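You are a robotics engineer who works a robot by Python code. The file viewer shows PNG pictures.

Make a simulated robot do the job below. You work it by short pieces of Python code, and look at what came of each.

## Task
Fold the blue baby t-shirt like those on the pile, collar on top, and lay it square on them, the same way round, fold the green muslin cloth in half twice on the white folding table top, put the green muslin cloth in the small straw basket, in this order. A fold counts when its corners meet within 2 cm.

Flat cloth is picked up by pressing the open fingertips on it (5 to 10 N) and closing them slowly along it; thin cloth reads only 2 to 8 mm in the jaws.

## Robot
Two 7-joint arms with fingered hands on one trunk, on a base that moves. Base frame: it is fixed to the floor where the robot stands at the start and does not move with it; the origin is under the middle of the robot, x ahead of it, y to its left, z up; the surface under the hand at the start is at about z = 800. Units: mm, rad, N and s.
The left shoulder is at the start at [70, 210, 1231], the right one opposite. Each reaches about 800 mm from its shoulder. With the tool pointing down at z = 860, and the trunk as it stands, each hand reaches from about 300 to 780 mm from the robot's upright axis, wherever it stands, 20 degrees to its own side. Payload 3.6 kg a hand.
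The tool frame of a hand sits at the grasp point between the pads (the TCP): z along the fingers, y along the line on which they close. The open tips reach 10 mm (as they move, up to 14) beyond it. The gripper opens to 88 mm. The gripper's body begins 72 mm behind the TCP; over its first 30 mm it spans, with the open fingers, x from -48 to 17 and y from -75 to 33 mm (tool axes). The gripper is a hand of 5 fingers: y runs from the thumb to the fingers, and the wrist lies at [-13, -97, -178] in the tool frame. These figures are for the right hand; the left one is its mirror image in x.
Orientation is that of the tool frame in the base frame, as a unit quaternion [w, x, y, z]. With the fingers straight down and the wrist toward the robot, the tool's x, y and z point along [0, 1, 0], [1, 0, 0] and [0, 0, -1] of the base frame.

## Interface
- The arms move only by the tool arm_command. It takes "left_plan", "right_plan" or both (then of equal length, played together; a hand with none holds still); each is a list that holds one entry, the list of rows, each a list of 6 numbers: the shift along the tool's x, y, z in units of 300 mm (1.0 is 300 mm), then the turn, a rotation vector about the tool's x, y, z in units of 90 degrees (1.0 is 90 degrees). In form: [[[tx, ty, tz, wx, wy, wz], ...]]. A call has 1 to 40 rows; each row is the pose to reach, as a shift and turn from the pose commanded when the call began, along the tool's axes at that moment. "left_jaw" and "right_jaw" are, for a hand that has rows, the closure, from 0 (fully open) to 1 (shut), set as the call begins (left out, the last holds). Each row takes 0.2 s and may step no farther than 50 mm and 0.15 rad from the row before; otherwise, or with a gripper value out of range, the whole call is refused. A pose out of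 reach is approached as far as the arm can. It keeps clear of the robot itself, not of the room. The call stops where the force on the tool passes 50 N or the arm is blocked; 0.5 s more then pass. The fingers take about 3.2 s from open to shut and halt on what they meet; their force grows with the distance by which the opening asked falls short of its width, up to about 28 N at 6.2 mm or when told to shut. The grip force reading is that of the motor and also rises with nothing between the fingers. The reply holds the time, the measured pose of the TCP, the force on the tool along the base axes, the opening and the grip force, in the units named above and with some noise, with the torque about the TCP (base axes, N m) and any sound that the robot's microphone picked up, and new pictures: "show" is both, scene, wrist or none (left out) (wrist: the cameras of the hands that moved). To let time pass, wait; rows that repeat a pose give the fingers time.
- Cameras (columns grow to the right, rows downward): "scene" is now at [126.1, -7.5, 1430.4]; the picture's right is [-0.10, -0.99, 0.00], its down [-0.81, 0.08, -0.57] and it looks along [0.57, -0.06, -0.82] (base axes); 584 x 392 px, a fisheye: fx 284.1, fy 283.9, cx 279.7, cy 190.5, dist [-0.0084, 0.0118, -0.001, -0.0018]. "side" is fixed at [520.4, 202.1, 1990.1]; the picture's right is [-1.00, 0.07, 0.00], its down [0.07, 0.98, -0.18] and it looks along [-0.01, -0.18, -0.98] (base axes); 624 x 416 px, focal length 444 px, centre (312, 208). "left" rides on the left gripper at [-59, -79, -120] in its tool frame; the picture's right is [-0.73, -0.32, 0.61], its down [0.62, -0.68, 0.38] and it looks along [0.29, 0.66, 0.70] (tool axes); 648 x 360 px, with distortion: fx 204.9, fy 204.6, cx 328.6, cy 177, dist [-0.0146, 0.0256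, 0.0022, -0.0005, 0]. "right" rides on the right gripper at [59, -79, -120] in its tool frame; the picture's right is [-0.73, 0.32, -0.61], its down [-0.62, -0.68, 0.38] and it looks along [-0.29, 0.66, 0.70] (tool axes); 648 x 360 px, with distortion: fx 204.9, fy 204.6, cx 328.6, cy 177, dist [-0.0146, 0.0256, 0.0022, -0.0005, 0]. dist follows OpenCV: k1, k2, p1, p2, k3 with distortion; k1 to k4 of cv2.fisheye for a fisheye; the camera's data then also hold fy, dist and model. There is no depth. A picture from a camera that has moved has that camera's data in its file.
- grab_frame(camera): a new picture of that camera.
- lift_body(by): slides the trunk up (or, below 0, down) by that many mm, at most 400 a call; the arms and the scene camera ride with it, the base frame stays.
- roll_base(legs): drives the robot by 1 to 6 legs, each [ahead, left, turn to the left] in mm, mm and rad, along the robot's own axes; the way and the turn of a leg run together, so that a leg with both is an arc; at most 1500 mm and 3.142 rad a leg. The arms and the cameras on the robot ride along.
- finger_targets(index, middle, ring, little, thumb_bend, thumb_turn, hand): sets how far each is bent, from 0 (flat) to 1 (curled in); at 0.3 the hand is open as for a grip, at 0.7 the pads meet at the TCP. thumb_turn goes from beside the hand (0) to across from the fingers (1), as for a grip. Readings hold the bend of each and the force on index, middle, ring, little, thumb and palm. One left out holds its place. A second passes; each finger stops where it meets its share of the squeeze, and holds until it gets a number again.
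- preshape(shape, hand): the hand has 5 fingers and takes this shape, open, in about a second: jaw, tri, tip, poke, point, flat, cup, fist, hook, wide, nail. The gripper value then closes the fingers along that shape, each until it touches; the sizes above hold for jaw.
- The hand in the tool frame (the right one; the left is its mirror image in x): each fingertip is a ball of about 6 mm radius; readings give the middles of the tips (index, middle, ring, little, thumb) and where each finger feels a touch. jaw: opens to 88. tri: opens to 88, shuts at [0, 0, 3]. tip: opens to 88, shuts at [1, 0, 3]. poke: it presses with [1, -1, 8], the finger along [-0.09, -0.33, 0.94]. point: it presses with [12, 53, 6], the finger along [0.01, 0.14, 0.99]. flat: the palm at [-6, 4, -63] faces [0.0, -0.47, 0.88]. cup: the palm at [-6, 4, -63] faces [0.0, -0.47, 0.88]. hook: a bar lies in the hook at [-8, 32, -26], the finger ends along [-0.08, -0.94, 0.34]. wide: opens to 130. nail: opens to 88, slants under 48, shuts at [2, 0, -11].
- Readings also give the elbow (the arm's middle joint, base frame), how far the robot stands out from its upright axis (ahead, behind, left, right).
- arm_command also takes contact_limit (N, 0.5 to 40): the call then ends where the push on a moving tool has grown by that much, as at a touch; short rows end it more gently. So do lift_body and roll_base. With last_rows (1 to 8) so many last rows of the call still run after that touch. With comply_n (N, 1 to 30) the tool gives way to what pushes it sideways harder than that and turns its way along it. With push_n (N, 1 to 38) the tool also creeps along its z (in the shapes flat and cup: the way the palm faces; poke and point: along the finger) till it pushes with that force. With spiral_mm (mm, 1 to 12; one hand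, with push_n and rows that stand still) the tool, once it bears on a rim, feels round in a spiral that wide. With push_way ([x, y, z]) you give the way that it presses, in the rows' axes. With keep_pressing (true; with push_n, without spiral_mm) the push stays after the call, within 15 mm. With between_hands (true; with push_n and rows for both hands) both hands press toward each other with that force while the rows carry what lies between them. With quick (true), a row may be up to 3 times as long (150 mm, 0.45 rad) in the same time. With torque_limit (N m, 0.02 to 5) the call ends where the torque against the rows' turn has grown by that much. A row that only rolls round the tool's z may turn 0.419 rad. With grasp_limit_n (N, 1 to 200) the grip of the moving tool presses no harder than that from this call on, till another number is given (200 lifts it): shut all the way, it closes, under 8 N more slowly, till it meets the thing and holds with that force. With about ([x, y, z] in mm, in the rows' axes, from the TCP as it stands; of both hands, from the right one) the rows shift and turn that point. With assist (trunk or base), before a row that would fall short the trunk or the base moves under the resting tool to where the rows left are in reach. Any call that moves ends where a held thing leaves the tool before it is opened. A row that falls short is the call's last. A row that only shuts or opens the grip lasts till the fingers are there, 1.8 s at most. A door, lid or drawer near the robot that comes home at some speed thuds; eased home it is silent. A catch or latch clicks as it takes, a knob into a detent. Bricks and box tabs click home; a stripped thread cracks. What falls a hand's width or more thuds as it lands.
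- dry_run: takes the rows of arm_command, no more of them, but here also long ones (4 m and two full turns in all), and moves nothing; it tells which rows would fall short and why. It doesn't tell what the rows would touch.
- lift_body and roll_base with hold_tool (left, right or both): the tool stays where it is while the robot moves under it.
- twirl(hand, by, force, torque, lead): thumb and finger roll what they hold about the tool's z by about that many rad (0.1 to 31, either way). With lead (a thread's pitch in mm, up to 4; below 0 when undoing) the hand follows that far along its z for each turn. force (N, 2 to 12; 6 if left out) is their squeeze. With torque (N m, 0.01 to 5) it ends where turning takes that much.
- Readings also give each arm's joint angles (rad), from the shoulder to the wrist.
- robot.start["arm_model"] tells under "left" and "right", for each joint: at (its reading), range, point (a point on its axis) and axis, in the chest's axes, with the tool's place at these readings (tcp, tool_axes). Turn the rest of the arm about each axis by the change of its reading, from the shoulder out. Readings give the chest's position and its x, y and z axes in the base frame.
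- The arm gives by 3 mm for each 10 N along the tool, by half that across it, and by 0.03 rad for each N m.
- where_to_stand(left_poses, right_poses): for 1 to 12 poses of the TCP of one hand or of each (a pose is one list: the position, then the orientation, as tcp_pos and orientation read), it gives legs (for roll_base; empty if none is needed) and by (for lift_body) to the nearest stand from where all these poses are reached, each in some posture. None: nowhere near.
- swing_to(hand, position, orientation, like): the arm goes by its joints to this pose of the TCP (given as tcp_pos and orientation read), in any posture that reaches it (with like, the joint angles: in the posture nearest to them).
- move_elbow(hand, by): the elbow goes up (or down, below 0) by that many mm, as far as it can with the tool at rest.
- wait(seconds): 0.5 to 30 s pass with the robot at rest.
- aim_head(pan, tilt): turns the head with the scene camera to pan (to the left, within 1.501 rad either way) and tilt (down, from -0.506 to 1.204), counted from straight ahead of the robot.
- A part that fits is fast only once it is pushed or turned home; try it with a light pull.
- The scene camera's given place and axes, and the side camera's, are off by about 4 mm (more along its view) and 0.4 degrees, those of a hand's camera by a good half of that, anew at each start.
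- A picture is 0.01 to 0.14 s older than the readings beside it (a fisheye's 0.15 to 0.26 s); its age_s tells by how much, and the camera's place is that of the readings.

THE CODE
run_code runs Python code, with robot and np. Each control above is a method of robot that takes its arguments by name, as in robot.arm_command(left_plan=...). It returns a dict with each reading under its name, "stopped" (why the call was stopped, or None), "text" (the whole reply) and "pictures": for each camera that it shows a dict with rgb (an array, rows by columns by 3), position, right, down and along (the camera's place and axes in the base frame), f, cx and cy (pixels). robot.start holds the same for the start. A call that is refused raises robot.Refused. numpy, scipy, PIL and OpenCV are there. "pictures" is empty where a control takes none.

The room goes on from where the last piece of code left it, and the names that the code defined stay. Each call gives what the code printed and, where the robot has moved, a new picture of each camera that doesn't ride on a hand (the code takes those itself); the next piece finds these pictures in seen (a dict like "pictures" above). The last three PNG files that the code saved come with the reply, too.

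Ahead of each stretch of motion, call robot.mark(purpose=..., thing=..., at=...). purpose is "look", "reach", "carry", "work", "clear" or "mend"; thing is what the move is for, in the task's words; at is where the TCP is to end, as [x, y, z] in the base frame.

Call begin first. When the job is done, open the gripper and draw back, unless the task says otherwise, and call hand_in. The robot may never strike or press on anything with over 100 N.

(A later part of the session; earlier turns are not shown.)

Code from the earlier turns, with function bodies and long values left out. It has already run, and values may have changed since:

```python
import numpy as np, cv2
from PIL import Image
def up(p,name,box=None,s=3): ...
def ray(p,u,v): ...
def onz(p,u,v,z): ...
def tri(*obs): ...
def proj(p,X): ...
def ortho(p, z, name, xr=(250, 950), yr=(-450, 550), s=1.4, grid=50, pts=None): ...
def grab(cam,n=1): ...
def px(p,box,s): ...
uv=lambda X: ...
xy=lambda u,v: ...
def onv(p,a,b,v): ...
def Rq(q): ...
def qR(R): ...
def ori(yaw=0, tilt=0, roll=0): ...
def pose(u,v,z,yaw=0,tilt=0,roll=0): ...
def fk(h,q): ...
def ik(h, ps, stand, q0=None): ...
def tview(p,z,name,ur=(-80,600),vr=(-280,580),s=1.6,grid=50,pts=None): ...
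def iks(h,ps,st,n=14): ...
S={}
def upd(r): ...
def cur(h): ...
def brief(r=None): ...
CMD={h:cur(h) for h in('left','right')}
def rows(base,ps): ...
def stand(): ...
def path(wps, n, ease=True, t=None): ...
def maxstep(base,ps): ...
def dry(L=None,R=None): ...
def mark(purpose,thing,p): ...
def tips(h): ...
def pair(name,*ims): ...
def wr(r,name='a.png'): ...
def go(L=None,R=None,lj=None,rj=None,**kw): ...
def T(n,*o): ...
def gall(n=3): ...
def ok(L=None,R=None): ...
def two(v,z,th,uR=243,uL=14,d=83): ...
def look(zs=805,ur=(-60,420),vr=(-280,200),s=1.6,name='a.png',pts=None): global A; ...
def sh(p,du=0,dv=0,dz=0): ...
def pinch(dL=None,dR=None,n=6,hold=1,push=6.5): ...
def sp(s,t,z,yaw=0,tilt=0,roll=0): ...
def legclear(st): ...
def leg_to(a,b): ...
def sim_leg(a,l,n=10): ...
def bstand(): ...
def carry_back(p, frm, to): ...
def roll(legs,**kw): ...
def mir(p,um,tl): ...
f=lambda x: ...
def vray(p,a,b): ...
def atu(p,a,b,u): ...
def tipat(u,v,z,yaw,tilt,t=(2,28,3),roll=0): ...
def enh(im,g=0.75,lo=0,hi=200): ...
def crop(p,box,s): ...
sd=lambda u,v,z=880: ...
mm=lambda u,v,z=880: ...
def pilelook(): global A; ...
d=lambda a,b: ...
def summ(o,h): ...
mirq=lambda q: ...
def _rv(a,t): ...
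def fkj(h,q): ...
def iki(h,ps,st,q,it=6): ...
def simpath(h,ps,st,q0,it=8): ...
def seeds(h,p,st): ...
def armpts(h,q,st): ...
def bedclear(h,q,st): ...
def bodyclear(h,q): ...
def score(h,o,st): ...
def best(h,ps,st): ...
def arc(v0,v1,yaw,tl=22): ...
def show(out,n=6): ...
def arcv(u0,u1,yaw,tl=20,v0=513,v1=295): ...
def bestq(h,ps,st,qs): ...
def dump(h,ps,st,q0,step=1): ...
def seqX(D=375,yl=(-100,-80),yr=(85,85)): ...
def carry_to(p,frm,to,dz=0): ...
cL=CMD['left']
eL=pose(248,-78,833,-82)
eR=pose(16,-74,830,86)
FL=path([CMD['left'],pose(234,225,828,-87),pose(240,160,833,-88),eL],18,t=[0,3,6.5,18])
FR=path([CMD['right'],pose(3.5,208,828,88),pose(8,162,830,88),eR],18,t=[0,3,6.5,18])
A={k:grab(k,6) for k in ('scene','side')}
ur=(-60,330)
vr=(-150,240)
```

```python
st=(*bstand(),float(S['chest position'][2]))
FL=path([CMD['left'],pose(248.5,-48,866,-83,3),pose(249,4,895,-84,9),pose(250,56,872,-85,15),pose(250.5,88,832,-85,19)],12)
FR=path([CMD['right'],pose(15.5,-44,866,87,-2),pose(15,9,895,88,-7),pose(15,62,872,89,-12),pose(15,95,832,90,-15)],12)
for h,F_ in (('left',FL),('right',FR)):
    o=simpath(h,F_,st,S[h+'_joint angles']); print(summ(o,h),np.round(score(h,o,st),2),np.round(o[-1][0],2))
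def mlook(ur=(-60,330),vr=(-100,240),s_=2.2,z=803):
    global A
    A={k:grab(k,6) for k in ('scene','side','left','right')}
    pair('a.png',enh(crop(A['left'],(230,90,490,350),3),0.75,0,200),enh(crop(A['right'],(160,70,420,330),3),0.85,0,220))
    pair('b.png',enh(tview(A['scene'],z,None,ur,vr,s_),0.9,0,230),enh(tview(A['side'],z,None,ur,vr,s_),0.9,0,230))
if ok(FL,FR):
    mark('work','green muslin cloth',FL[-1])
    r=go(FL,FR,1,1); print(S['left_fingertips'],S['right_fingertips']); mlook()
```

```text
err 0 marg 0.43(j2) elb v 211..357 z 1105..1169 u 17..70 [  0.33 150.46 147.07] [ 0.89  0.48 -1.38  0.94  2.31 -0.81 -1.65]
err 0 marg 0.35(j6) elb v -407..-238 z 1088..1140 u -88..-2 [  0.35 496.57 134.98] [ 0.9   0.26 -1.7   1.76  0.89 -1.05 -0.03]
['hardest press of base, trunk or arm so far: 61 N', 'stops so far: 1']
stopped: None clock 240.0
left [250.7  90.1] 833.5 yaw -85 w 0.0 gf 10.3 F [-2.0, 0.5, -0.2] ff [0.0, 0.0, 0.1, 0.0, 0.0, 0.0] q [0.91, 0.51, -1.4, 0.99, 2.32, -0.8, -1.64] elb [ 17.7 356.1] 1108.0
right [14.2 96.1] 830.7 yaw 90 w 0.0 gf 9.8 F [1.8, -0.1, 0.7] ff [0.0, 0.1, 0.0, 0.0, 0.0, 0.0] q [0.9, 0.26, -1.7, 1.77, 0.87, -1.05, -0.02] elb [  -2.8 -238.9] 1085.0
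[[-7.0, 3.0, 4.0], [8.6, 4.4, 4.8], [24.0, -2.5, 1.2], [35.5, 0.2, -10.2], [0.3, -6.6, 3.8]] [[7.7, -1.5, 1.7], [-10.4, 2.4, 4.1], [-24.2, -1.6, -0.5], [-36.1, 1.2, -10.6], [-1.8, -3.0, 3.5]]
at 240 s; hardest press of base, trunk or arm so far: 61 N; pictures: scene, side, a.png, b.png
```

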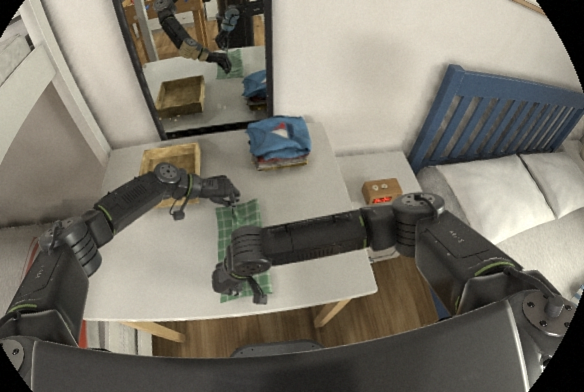

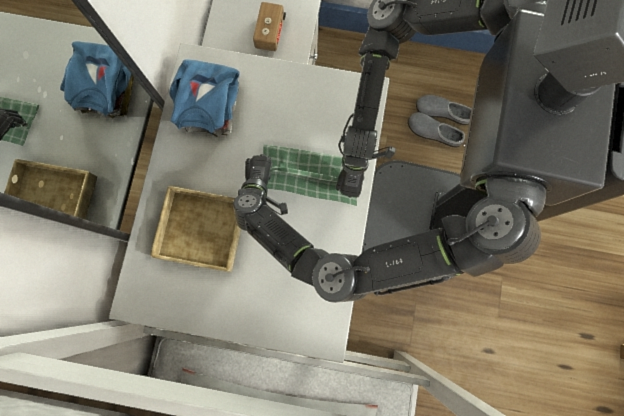

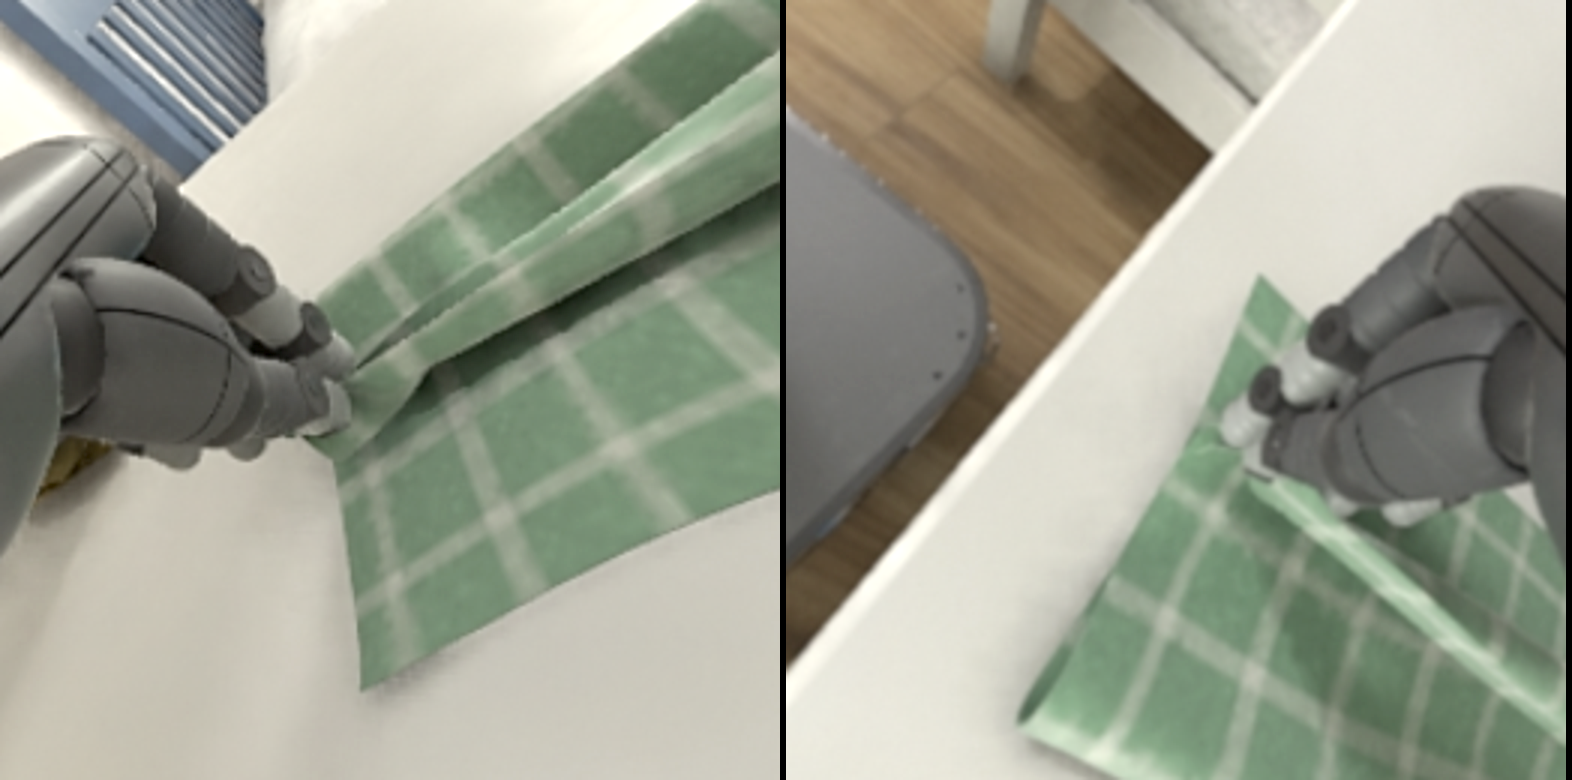

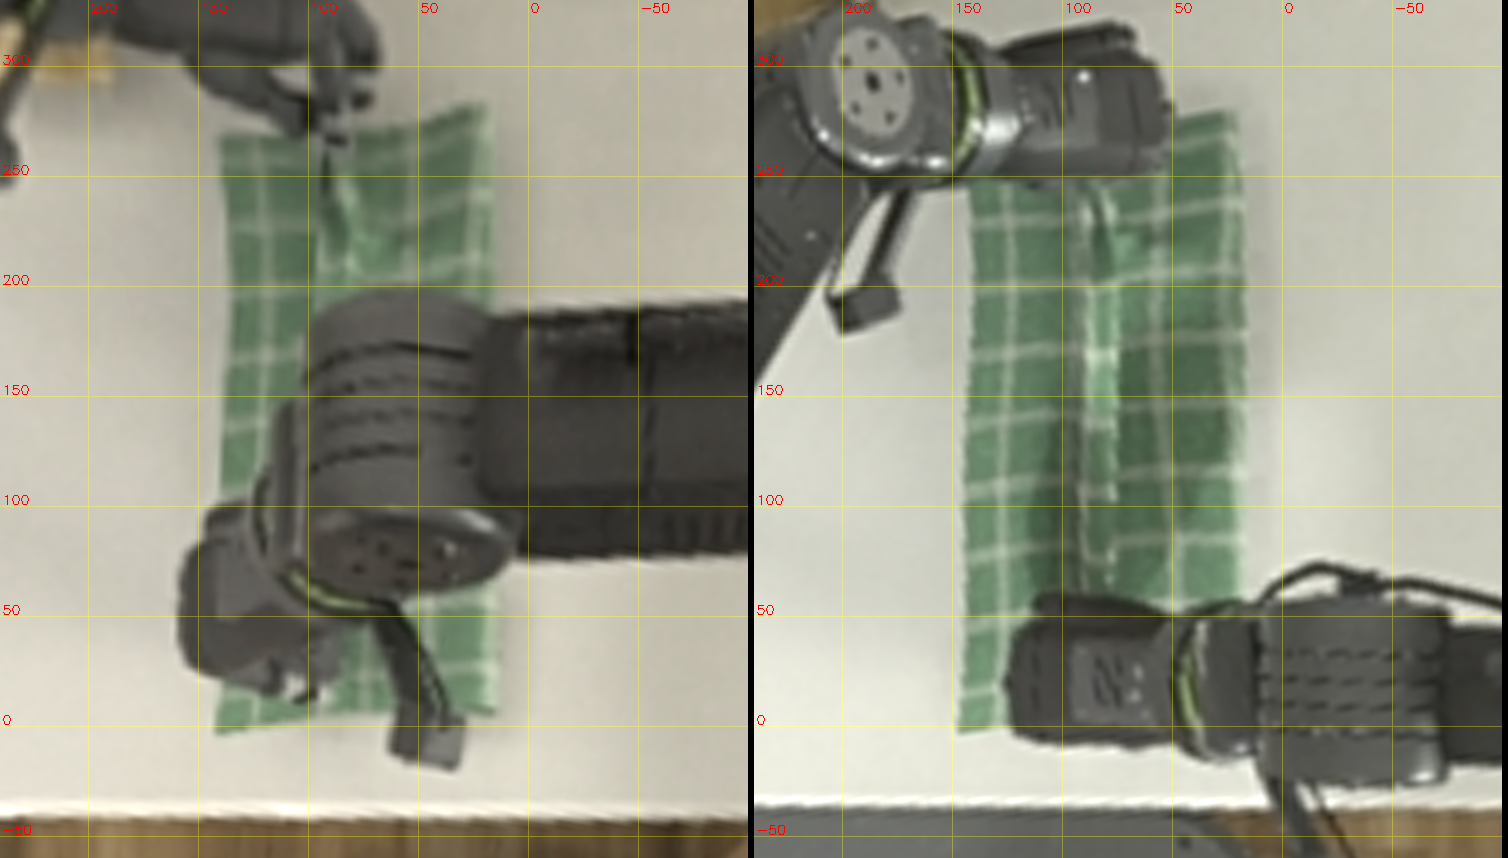

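```python
dL=pose(249,95,817,-86,12); dR=pose(16,101,818,90,-10)
FL=path([CMD['left'],dL],4); FR=path([CMD['right'],dR],4)
r=go(FL,FR,1,1)
oL=pose(248,108,819,-87,-4); oR=pose(16,114,820,90,4)
FL=path([dL,oL],5,ease=False); FR=path([dR,oR],5,ease=False)
if ok(FL,FR):
    r=go(FL,FR,0.70,0.70); print(tips('left'),tips('right')); mlook()
```

```text
['hardest press of base, trunk or arm so far: 61 N', 'stops so far: 1']
stopped: None clock 242.1
left [249.4  96. ] 818.1 yaw -86 w 0.0 gf 9.8 F [-0.4, 0.3, 1.2] ff [0.0, 0.0, 0.0, 0.1, 0.0, 0.0] q [0.95, 0.49, -1.49, 0.98, 2.22, -0.77, -1.53] elb [ 25.4 349.8] 1115.0
right [ 15.4 100.8] 816.8 yaw 90 w 0.0 gf 10.2 F [0.7, 0.1, 1.4] ff [0.0, 0.1, 0.1, 0.0, 0.0, 0.0] q [0.85, 0.29, -1.69, 1.74, 0.86, -0.93, -0.07] elb [ -13.  -247.6] 1076.0
['hardest press of base, trunk or arm so far: 61 N', 'stops so far: 1']
stopped: None clock 243.8
left [248.8 108.5] 819.9 yaw -87 w 27.7 gf 0.0 F [0.2, 0.3, -0.1] ff [0.0, 0.1, 0.1, 0.0, 0.1, 0.0] q [1.14, 0.46, -1.76, 1.07, 2.01, -0.73, -1.18] elb [ 50.2 341.6] 1153.0
right [ 16.3 113.2] 818.8 yaw 90 w 27.4 gf 0.0 F [0.8, 0.2, 0.3] ff [0.0, 0.0, 0.0, 0.0, 0.0, 0.0] q [0.81, 0.37, -1.68, 1.75, 0.91, -0.66, -0.19] elb [ -27.5 -271.9] 1071.0
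[[244.9  89.9 815.7]
 [260.2  90.1 815.8]
 [272.1  89.7 818.7]
 [285.5  88.6 829.1]
 [247.6 128.4 819.8]] [[ 11.9 133.1 816.9]
 [ 25.4 133.2 816.7]
 [ 39.2 133.4 820. ]
 [ 52.9 132.7 831.4]
 [ 16.6  93.3 815.2]]
at 244 s; hardest press of base, trunk or arm so far: 61 N; pictures: scene, side, a.png, b.png
```

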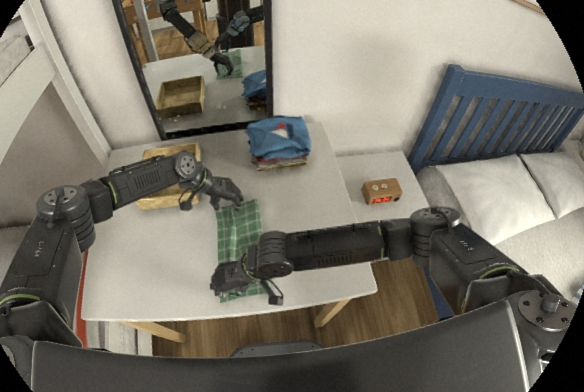

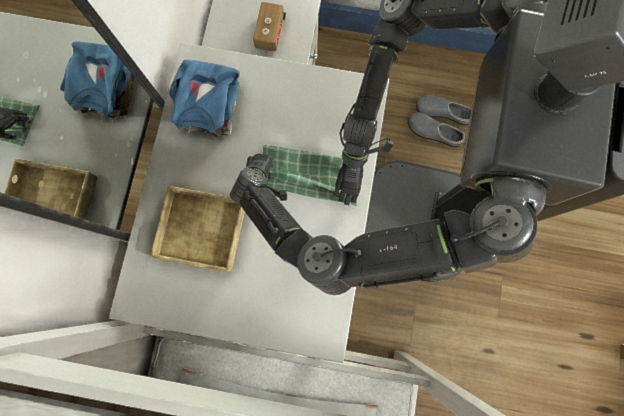

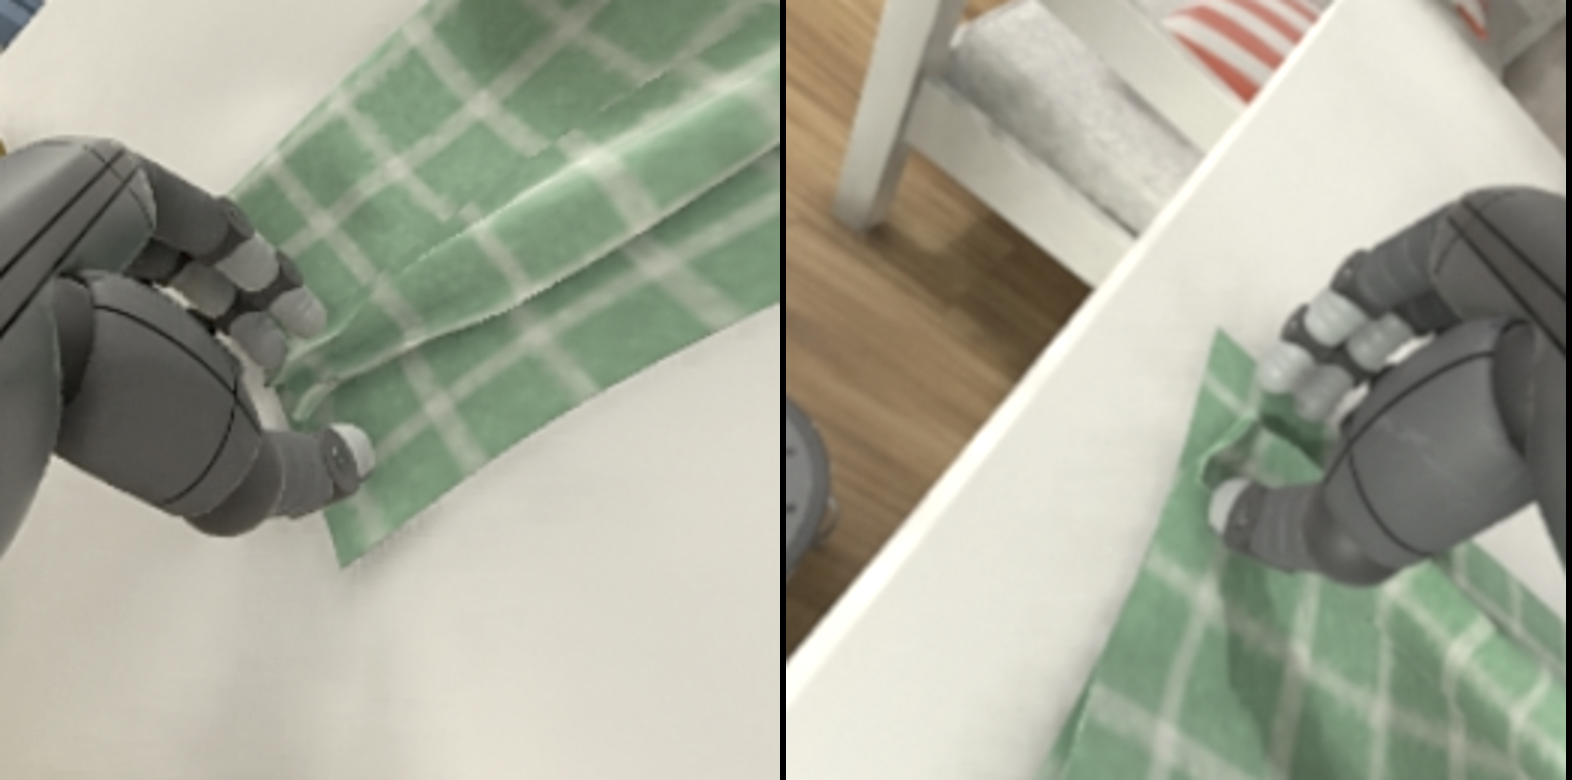

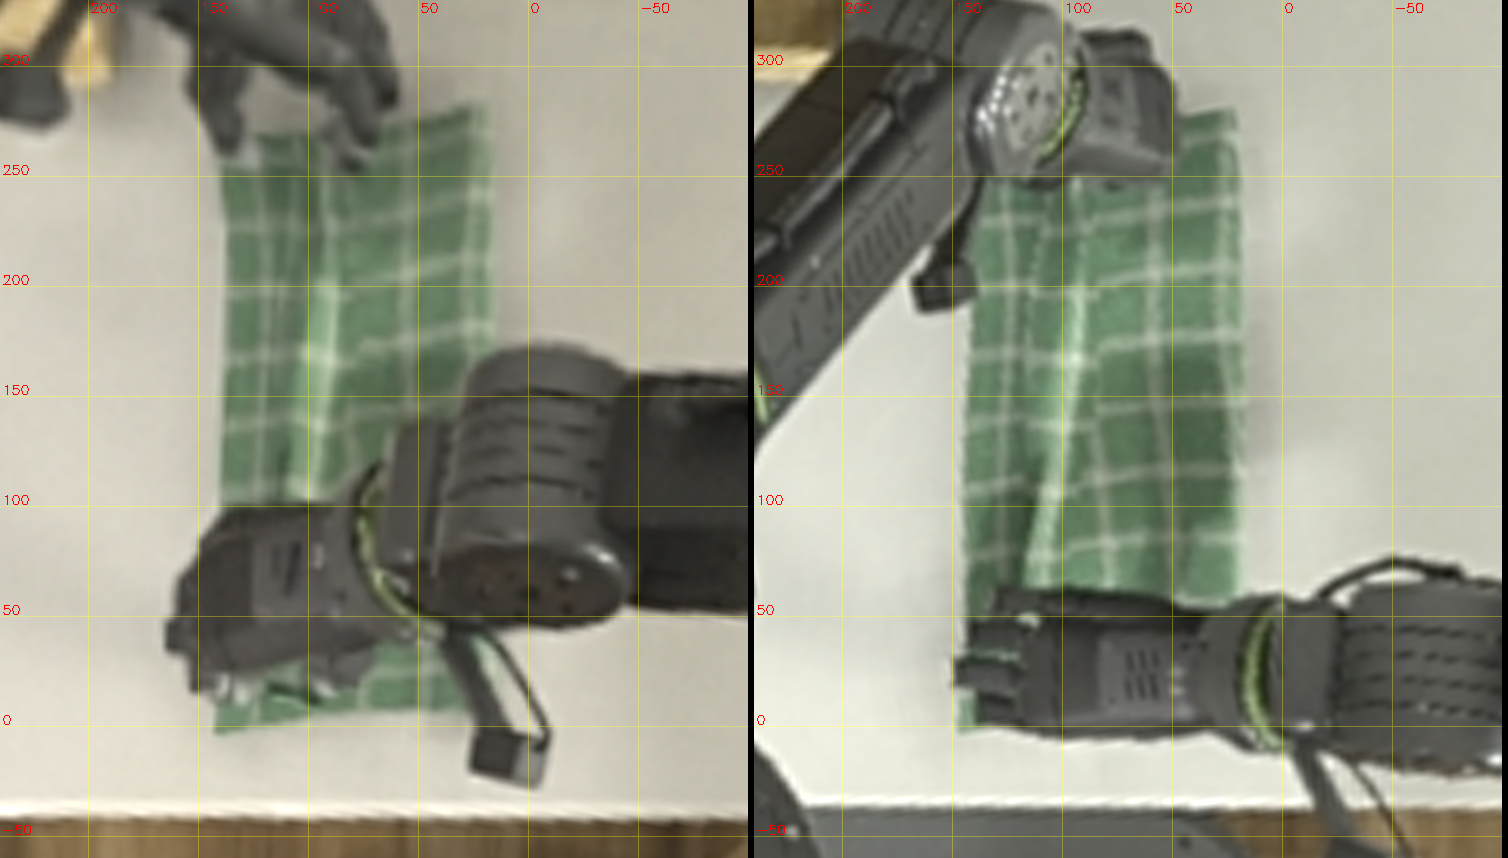

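```python
A={k:grab(k,10) for k in ('scene','side','left','right')}
pair('a.png',enh(crop(A['left'],(290,150,410,290),6),0.75,30,190),enh(crop(A['right'],(270,160,390,300),6),0.85,20,200))
pair('b.png',enh(tview(A['left'],808,None,(170,300),(40,170),5,grid=10),0.9,0,200),enh(tview(A['right'],808,None,(-20,110),(40,170),5,grid=10),0.9,0,220))
Image.fromarray(enh(crop(A['scene'],(200,190,290,310),8),0.9,20,210)).save('c.png')
```

```text
at 244 s; hardest press of base, trunk or arm so far: 61 N; pictures: a.png, b.png, c.png
```

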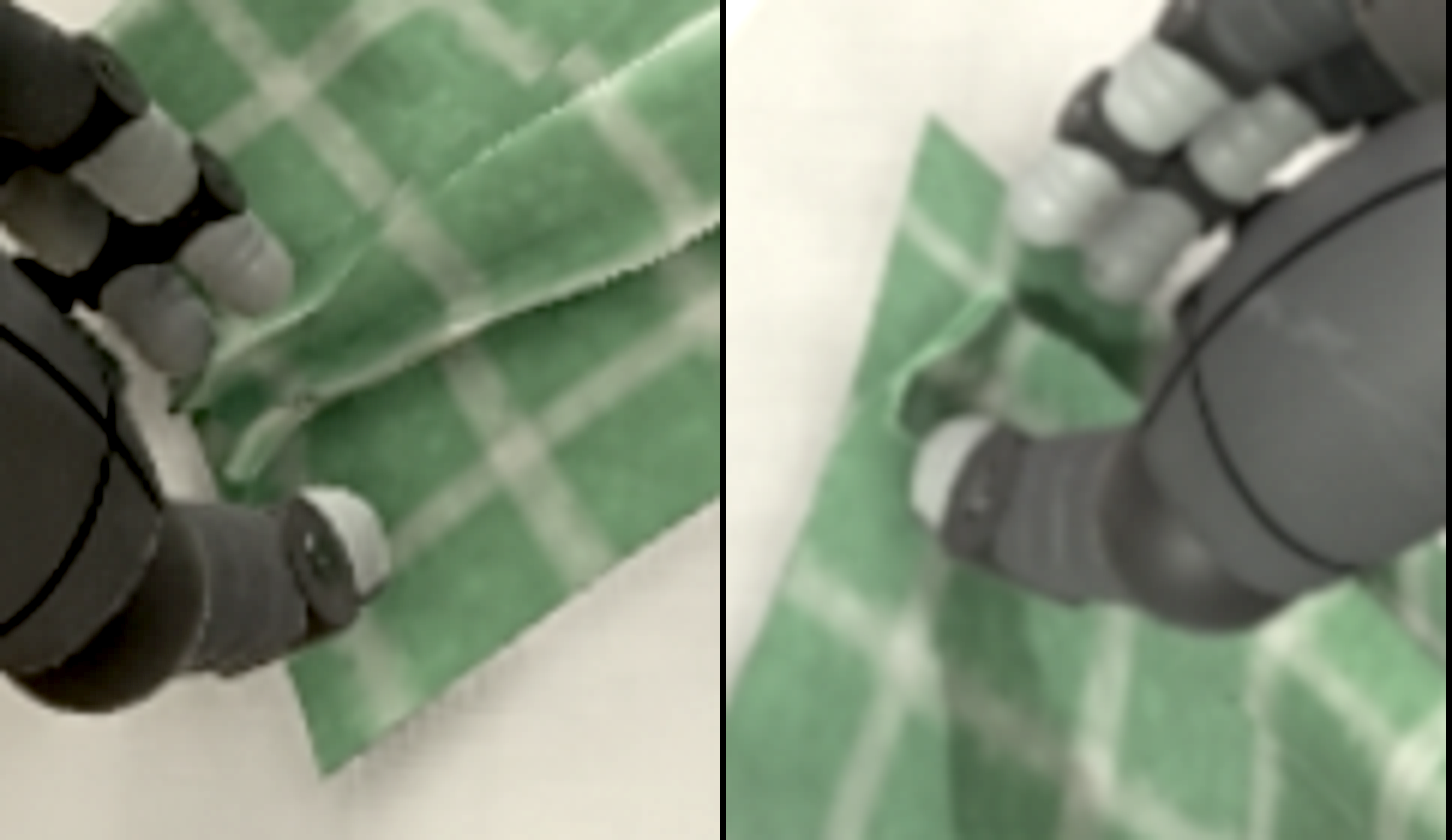

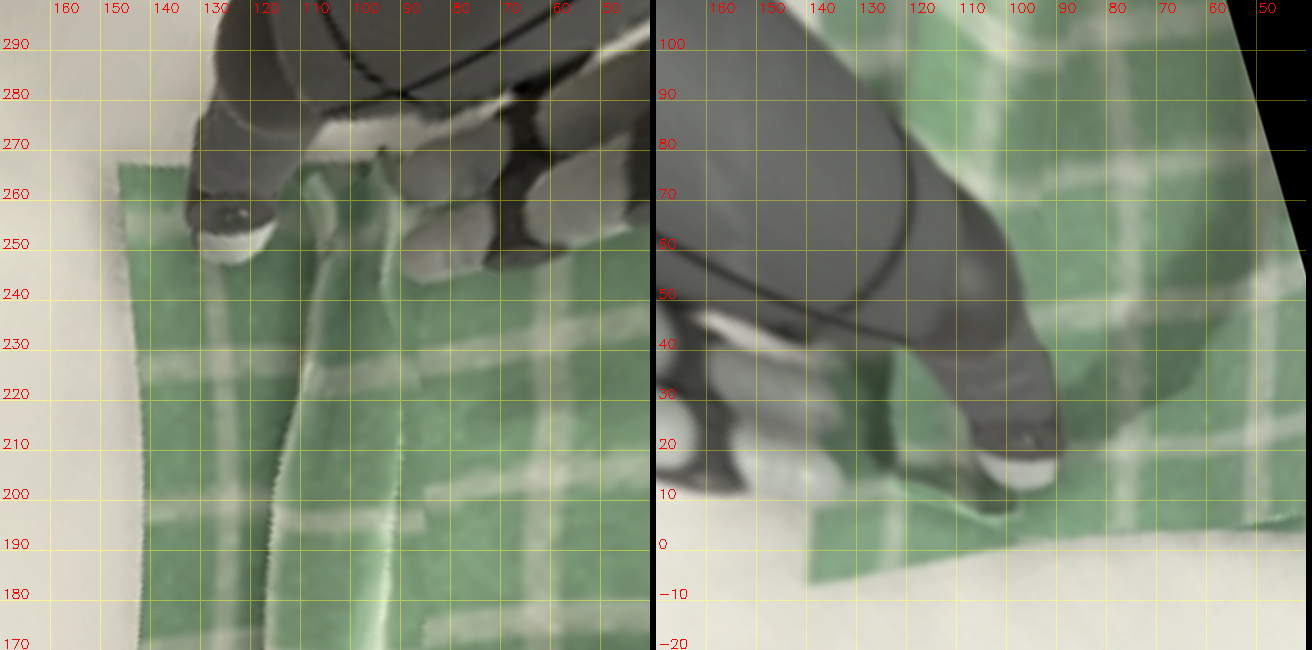

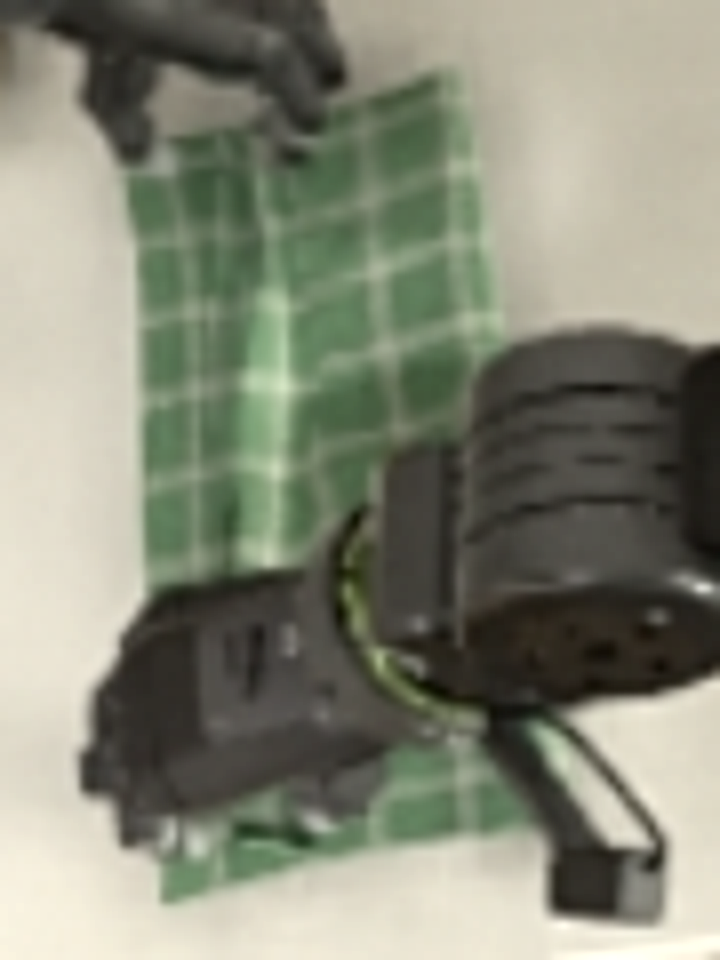

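```python
cL=CMD['left']; cR=CMD['right']
FL=path([cL,sh(cL,0,3,-2.5),sh(cL,0,22,-2.5)],5,ease=False); FR=path([cR,sh(cR,-1,3,-2),sh(cR,-2,20,-2)],5,ease=False)
r=go(FL,FR,0.70,0.70); print(tips('left'),tips('right'))
def clook():
    global A
    A={k:grab(k,6) for k in ('scene','side','left','right')}
    pair('a.png',enh(crop(A['left'],(270,110,450,290),4),0.75,30,190),enh(crop(A['right'],(240,150,420,330),4),0.85,20,200))
    pair('b.png',enh(tview(A['left'],808,None,(150,300),(0,180),4,grid=10),0.9,0,200),enh(tview(A['right'],808,None,(-20,130),(0,180),4,grid=10),0.9,0,220))
    pair('c.png',enh(tview(A['scene'],805,None,(-40,310),(-20,200),2.4),0.9,0,230),enh(tview(A['side'],805,None,(-40,310),(-20,200),2.4),0.9,0,230))
clook()
```

```text
['hardest press of base, trunk or arm so far: 61 N', 'stops so far: 1']
stopped: None clock 245.2
left [248.7 130. ] 817.5 yaw -87 w 27.7 gf 0.0 F [-0.2, -0.2, 0.8] ff [0.0, 0.1, 0.1, 0.0, 0.1, 0.0] q [1.12, 0.51, -1.74, 1.07, 2.01, -0.74, -1.23] elb [ 45.1 353.7] 1152.0
right [ 13.8 134.1] 816.2 yaw 90 w 27.4 gf 0.2 F [0.3, -0.3, 0.5] ff [0.0, 0.1, 0.0, 0.0, 0.1, 0.0] q [0.79, 0.31, -1.67, 1.7, 0.88, -0.67, -0.17] elb [ -26.1 -253. ] 1064.0
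[[244.8 111.4 813.3]
 [260.1 111.7 813.4]
 [272.  111.2 816.3]
 [285.4 110.  826.7]
 [247.5 149.9 817.4]] [[  9.4 154.  814.3]
 [ 22.9 154.1 814. ]
 [ 36.7 154.3 817.3]
 [ 50.4 153.6 828.8]
 [ 14.1 114.2 812.6]]
at 245 s; hardest press of base, trunk or arm so far: 61 N; pictures: scene, side, a.png, b.png, c.png
```

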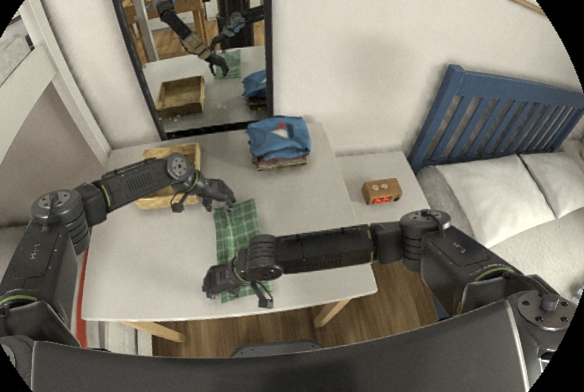

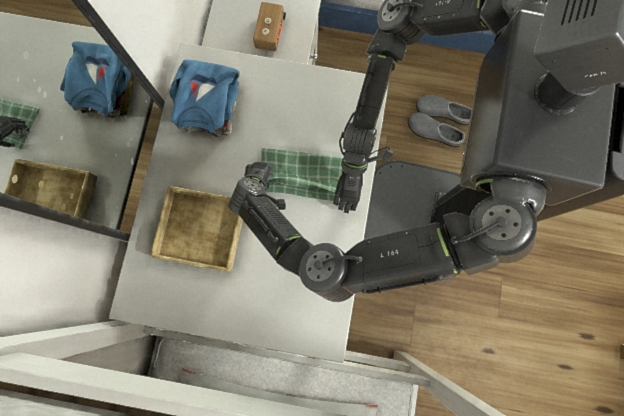

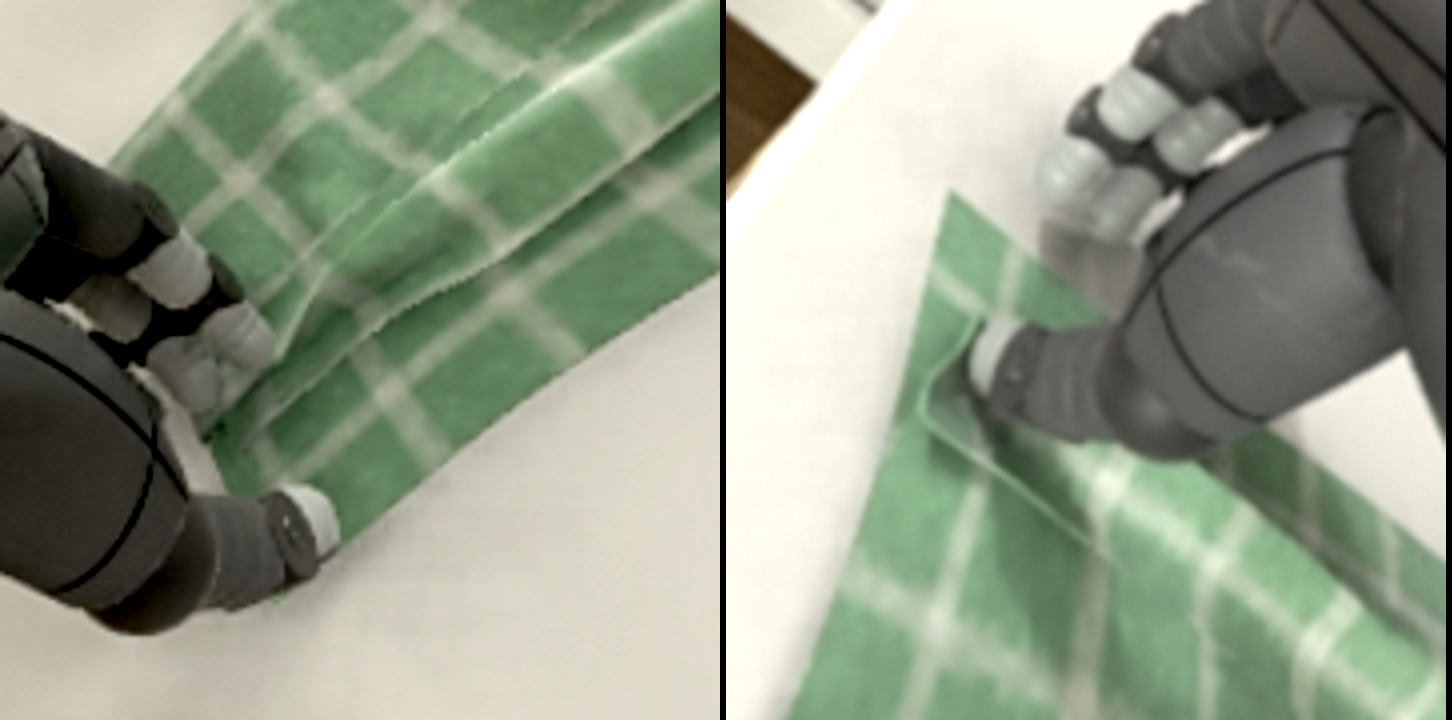

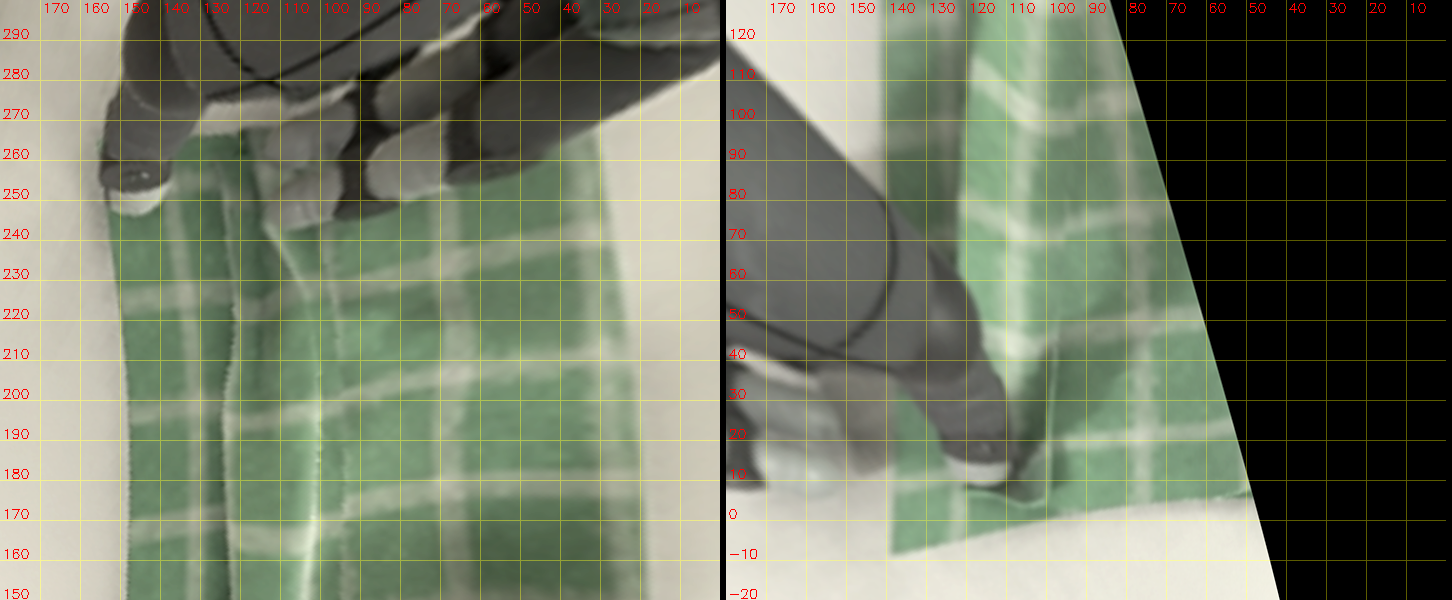

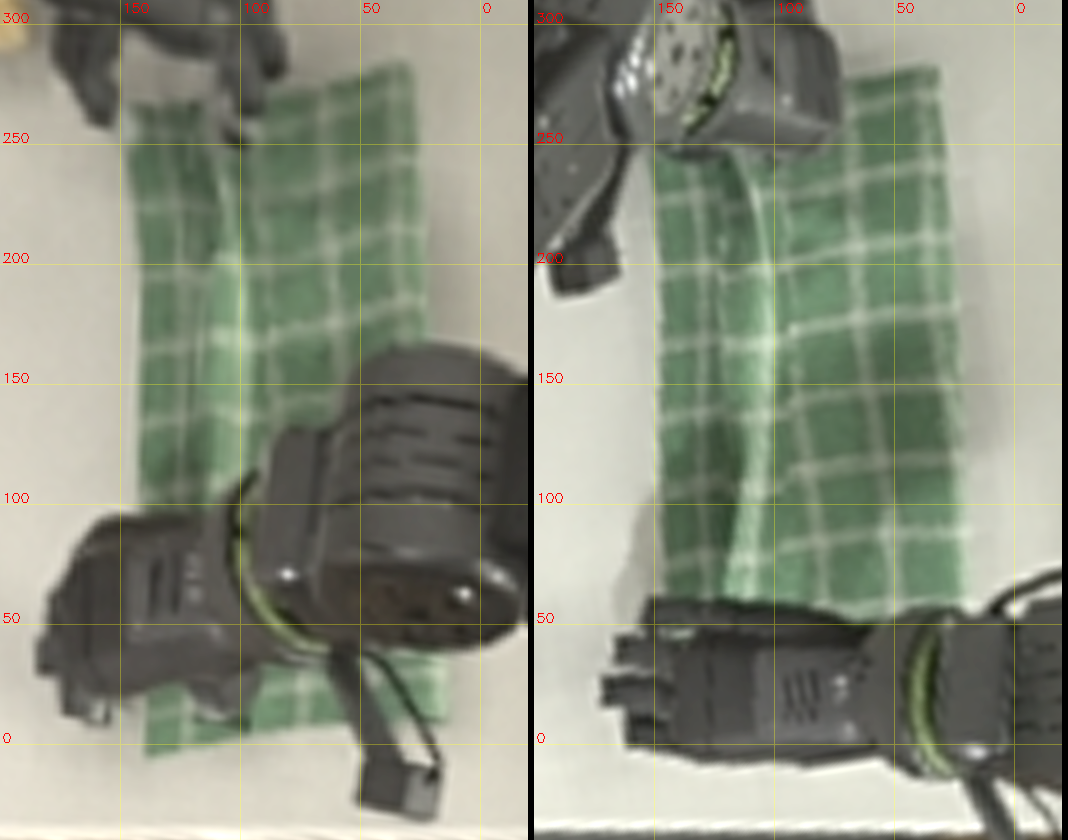

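```python
A0=dict(A); cL=CMD['left']; cR=CMD['right']
hL=pose(250,95,843,-86,-3); hR=pose(13,94,840,90,3)
FL=path([cL,sh(cL,0,-4,22),hL],7); FR=path([cR,sh(cR,0,-2,20),hR],7)
mark('mend','green muslin cloth',hL)
r=go(FL,FR,0.9,0.9); print(tips('left'),tips('right')); clook()
```

```text
['hardest press of base, trunk or arm so far: 61 N', 'stops so far: 1']
stopped: None clock 247.1
left [251.   95.3] 843.6 yaw -86 w 9.7 gf 0.1 F [-0.8, 0.2, 0.1] ff [0.1, 0.0, 0.1, 0.0, 0.0, 0.0] q [1.19, 0.48, -1.78, 1.14, 1.99, -0.71, -1.09] elb [ 55.5 345. ] 1168.0
right [12.3 93.2] 838.3 yaw 90 w 7.9 gf 0.1 F [0.1, 0.4, 0.4] ff [0.0, 0.0, 0.1, 0.0, 0.1, 0.0] q [0.83, 0.44, -1.66, 1.86, 0.91, -0.71, -0.17] elb [ -29.4 -293. ] 1080.0
[[246.5  84.9 840.2]
 [261.1  85.4 840. ]
 [274.6  86.1 842.7]
 [286.3  83.7 852.8]
 [250.9 105.2 842.3]] [[  7.3 103.  836. ]
 [ 20.8 103.3 835.9]
 [ 35.4 103.5 838.6]
 [ 49.1 106.  849.2]
 [ 12.6  82.2 834.7]]
at 247 s; hardest press of base, trunk or arm so far: 61 N; pictures: scene, side, a.png, b.png, c.png
```

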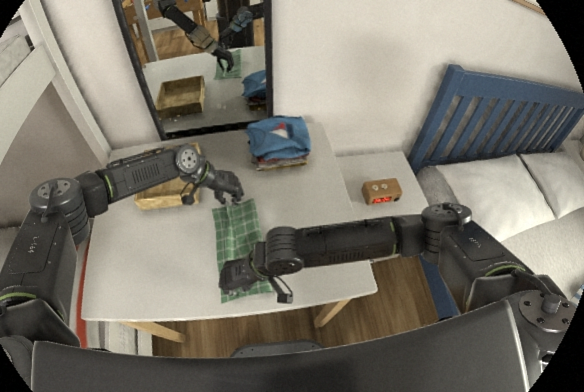

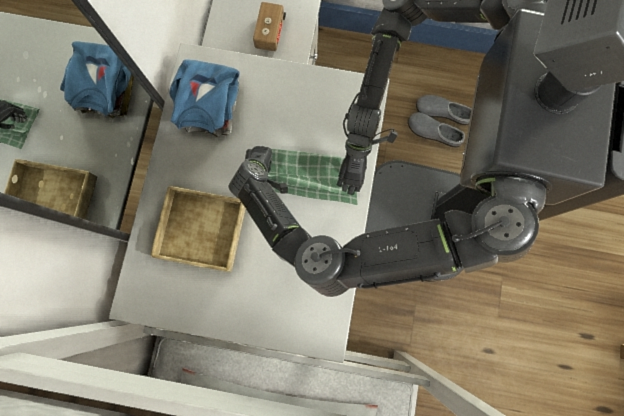

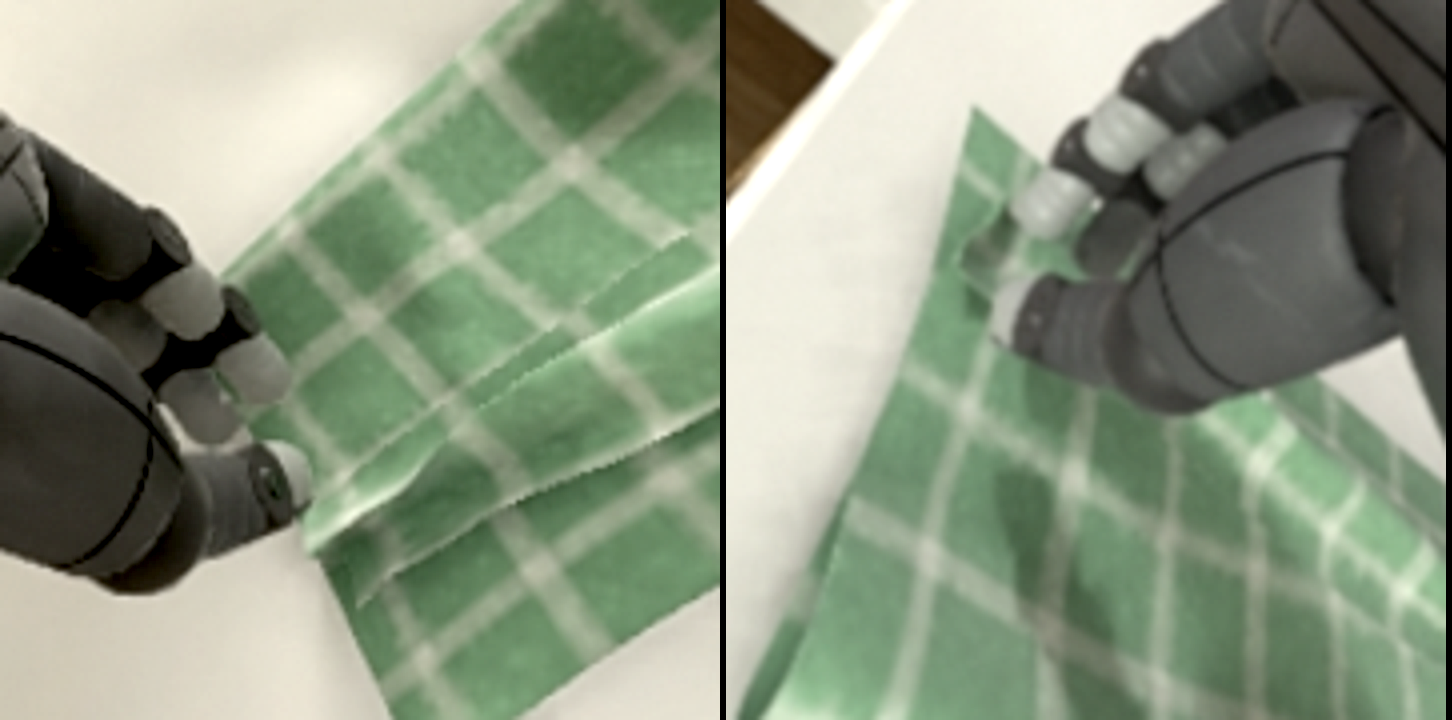

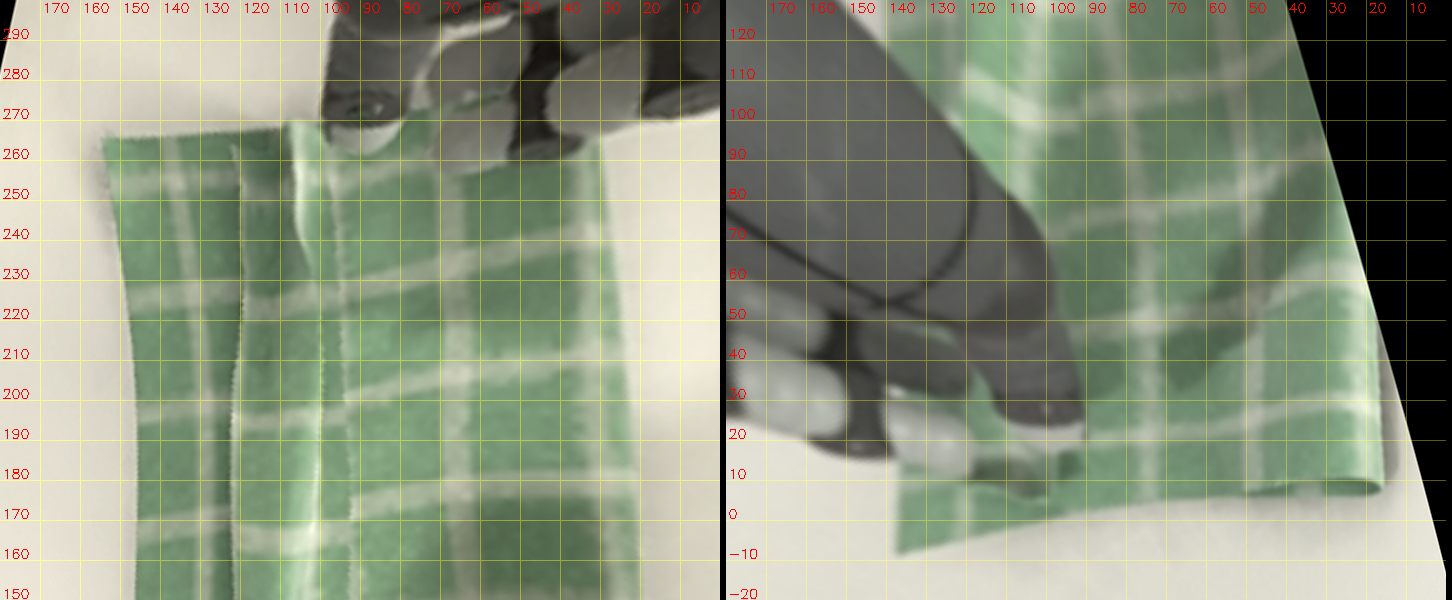

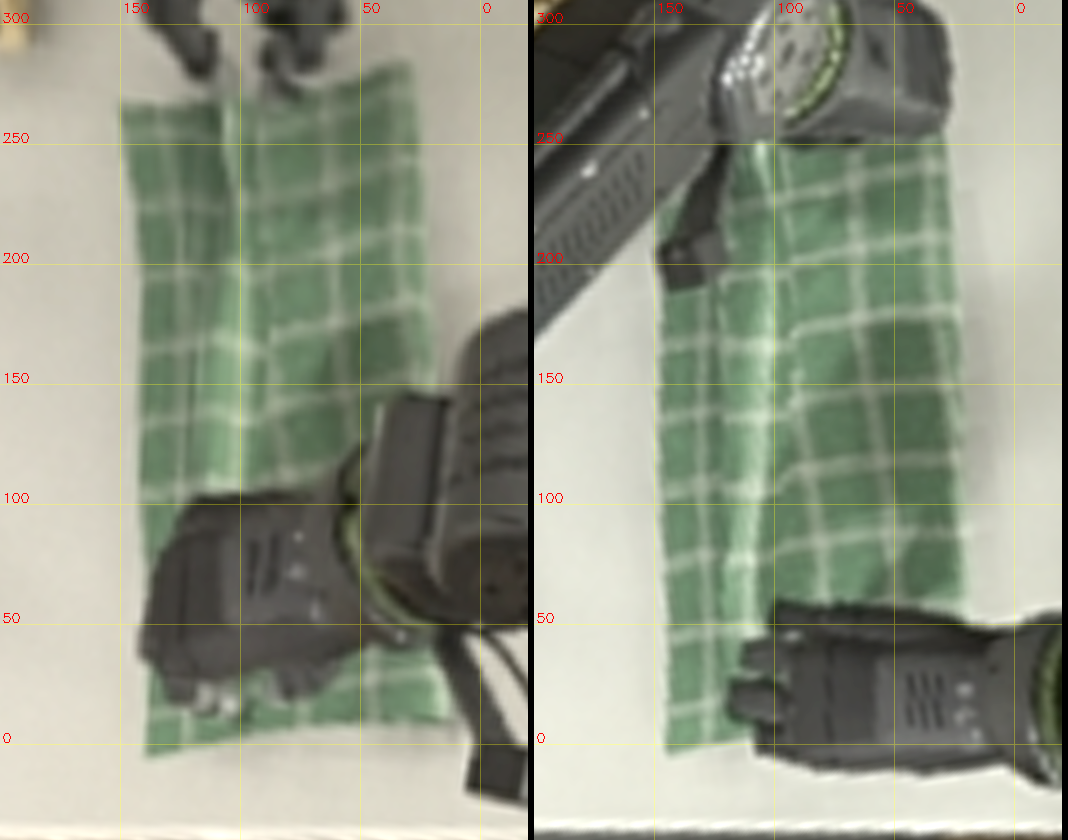

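```python
dL=pose(254,98,814,-86,0.5); dR=pose(21,99,814,106,0.5)
FL=path([CMD['left'],sh(dL,0,0,12),dL],5); FR=path([CMD['right'],sh(dR,0,0,12),dR],5)
if ok(FL,FR):
    r=go(FL,FR,0.82,0.82)
    r=go([CMD['left']]*4,[CMD['right']]*4,0.82,0.82,push_n=5); print(tips('left'),tips('right')); clook()
```

```text
['hardest press of base, trunk or arm so far: 61 N', 'stops so far: 1']
stopped: None clock 248.7
left [254.6  98. ] 815.0 yaw -86 w 14.6 gf 0.0 F [-0.2, -0.1, -0.5] ff [0.1, 0.0, 0.0, 0.1, 0.0, 0.0] q [1.08, 0.44, -1.67, 1.0, 2.06, -0.73, -1.29] elb [ 45.6 335.3] 1139.0
right [20.2 98.8] 812.5 yaw 106 w 14.4 gf 0.0 F [1.0, 0.3, 0.5] ff [0.0, 0.0, 0.1, 0.0, 0.0, 0.1] q [0.92, 0.33, -1.75, 1.65, 1.29, -0.7, -0.65] elb [  -3.5 -260.7] 1093.0
left off the last row by 3.0
right off the last row by 3.3
['hardest press of base, trunk or arm so far: 61 N', 'stops so far: 1']
stopped: None clock 250.2
left [254.3  97.6] 811.0 yaw -86 w 17.5 gf 9.0 F [0.2, 0.3, 3.8] ff [0.0, 0.1, 0.1, 0.0, 0.0, 0.0] q [1.07, 0.43, -1.66, 0.97, 2.06, -0.74, -1.3] elb [ 44.4 331.9] 1136.0
right [20.  98.9] 810.9 yaw 106 w 14.6 gf 0.0 F [1.0, 0.3, 5.1] ff [0.0, 0.1, 0.0, 0.0, 0.0, 0.1] q [0.92, 0.33, -1.75, 1.64, 1.29, -0.7, -0.65] elb [  -4.7 -260. ] 1092.0
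[[250.3  83.9 807.8]
 [264.   83.8 808.1]
 [278.4  86.4 810.8]
 [289.9  85.7 821.1]
 [253.1 111.8 809.1]] [[ 10.9 111.1 808.2]
 [ 25.  113.6 809.1]
 [ 38.7 117.8 810.5]
 [ 50.5 123.5 820.7]
 [ 23.8  84.4 807.8]]
at 251 s; hardest press of base, trunk or arm so far: 61 N; pictures: scene, side, a.png, b.png, c.png
```

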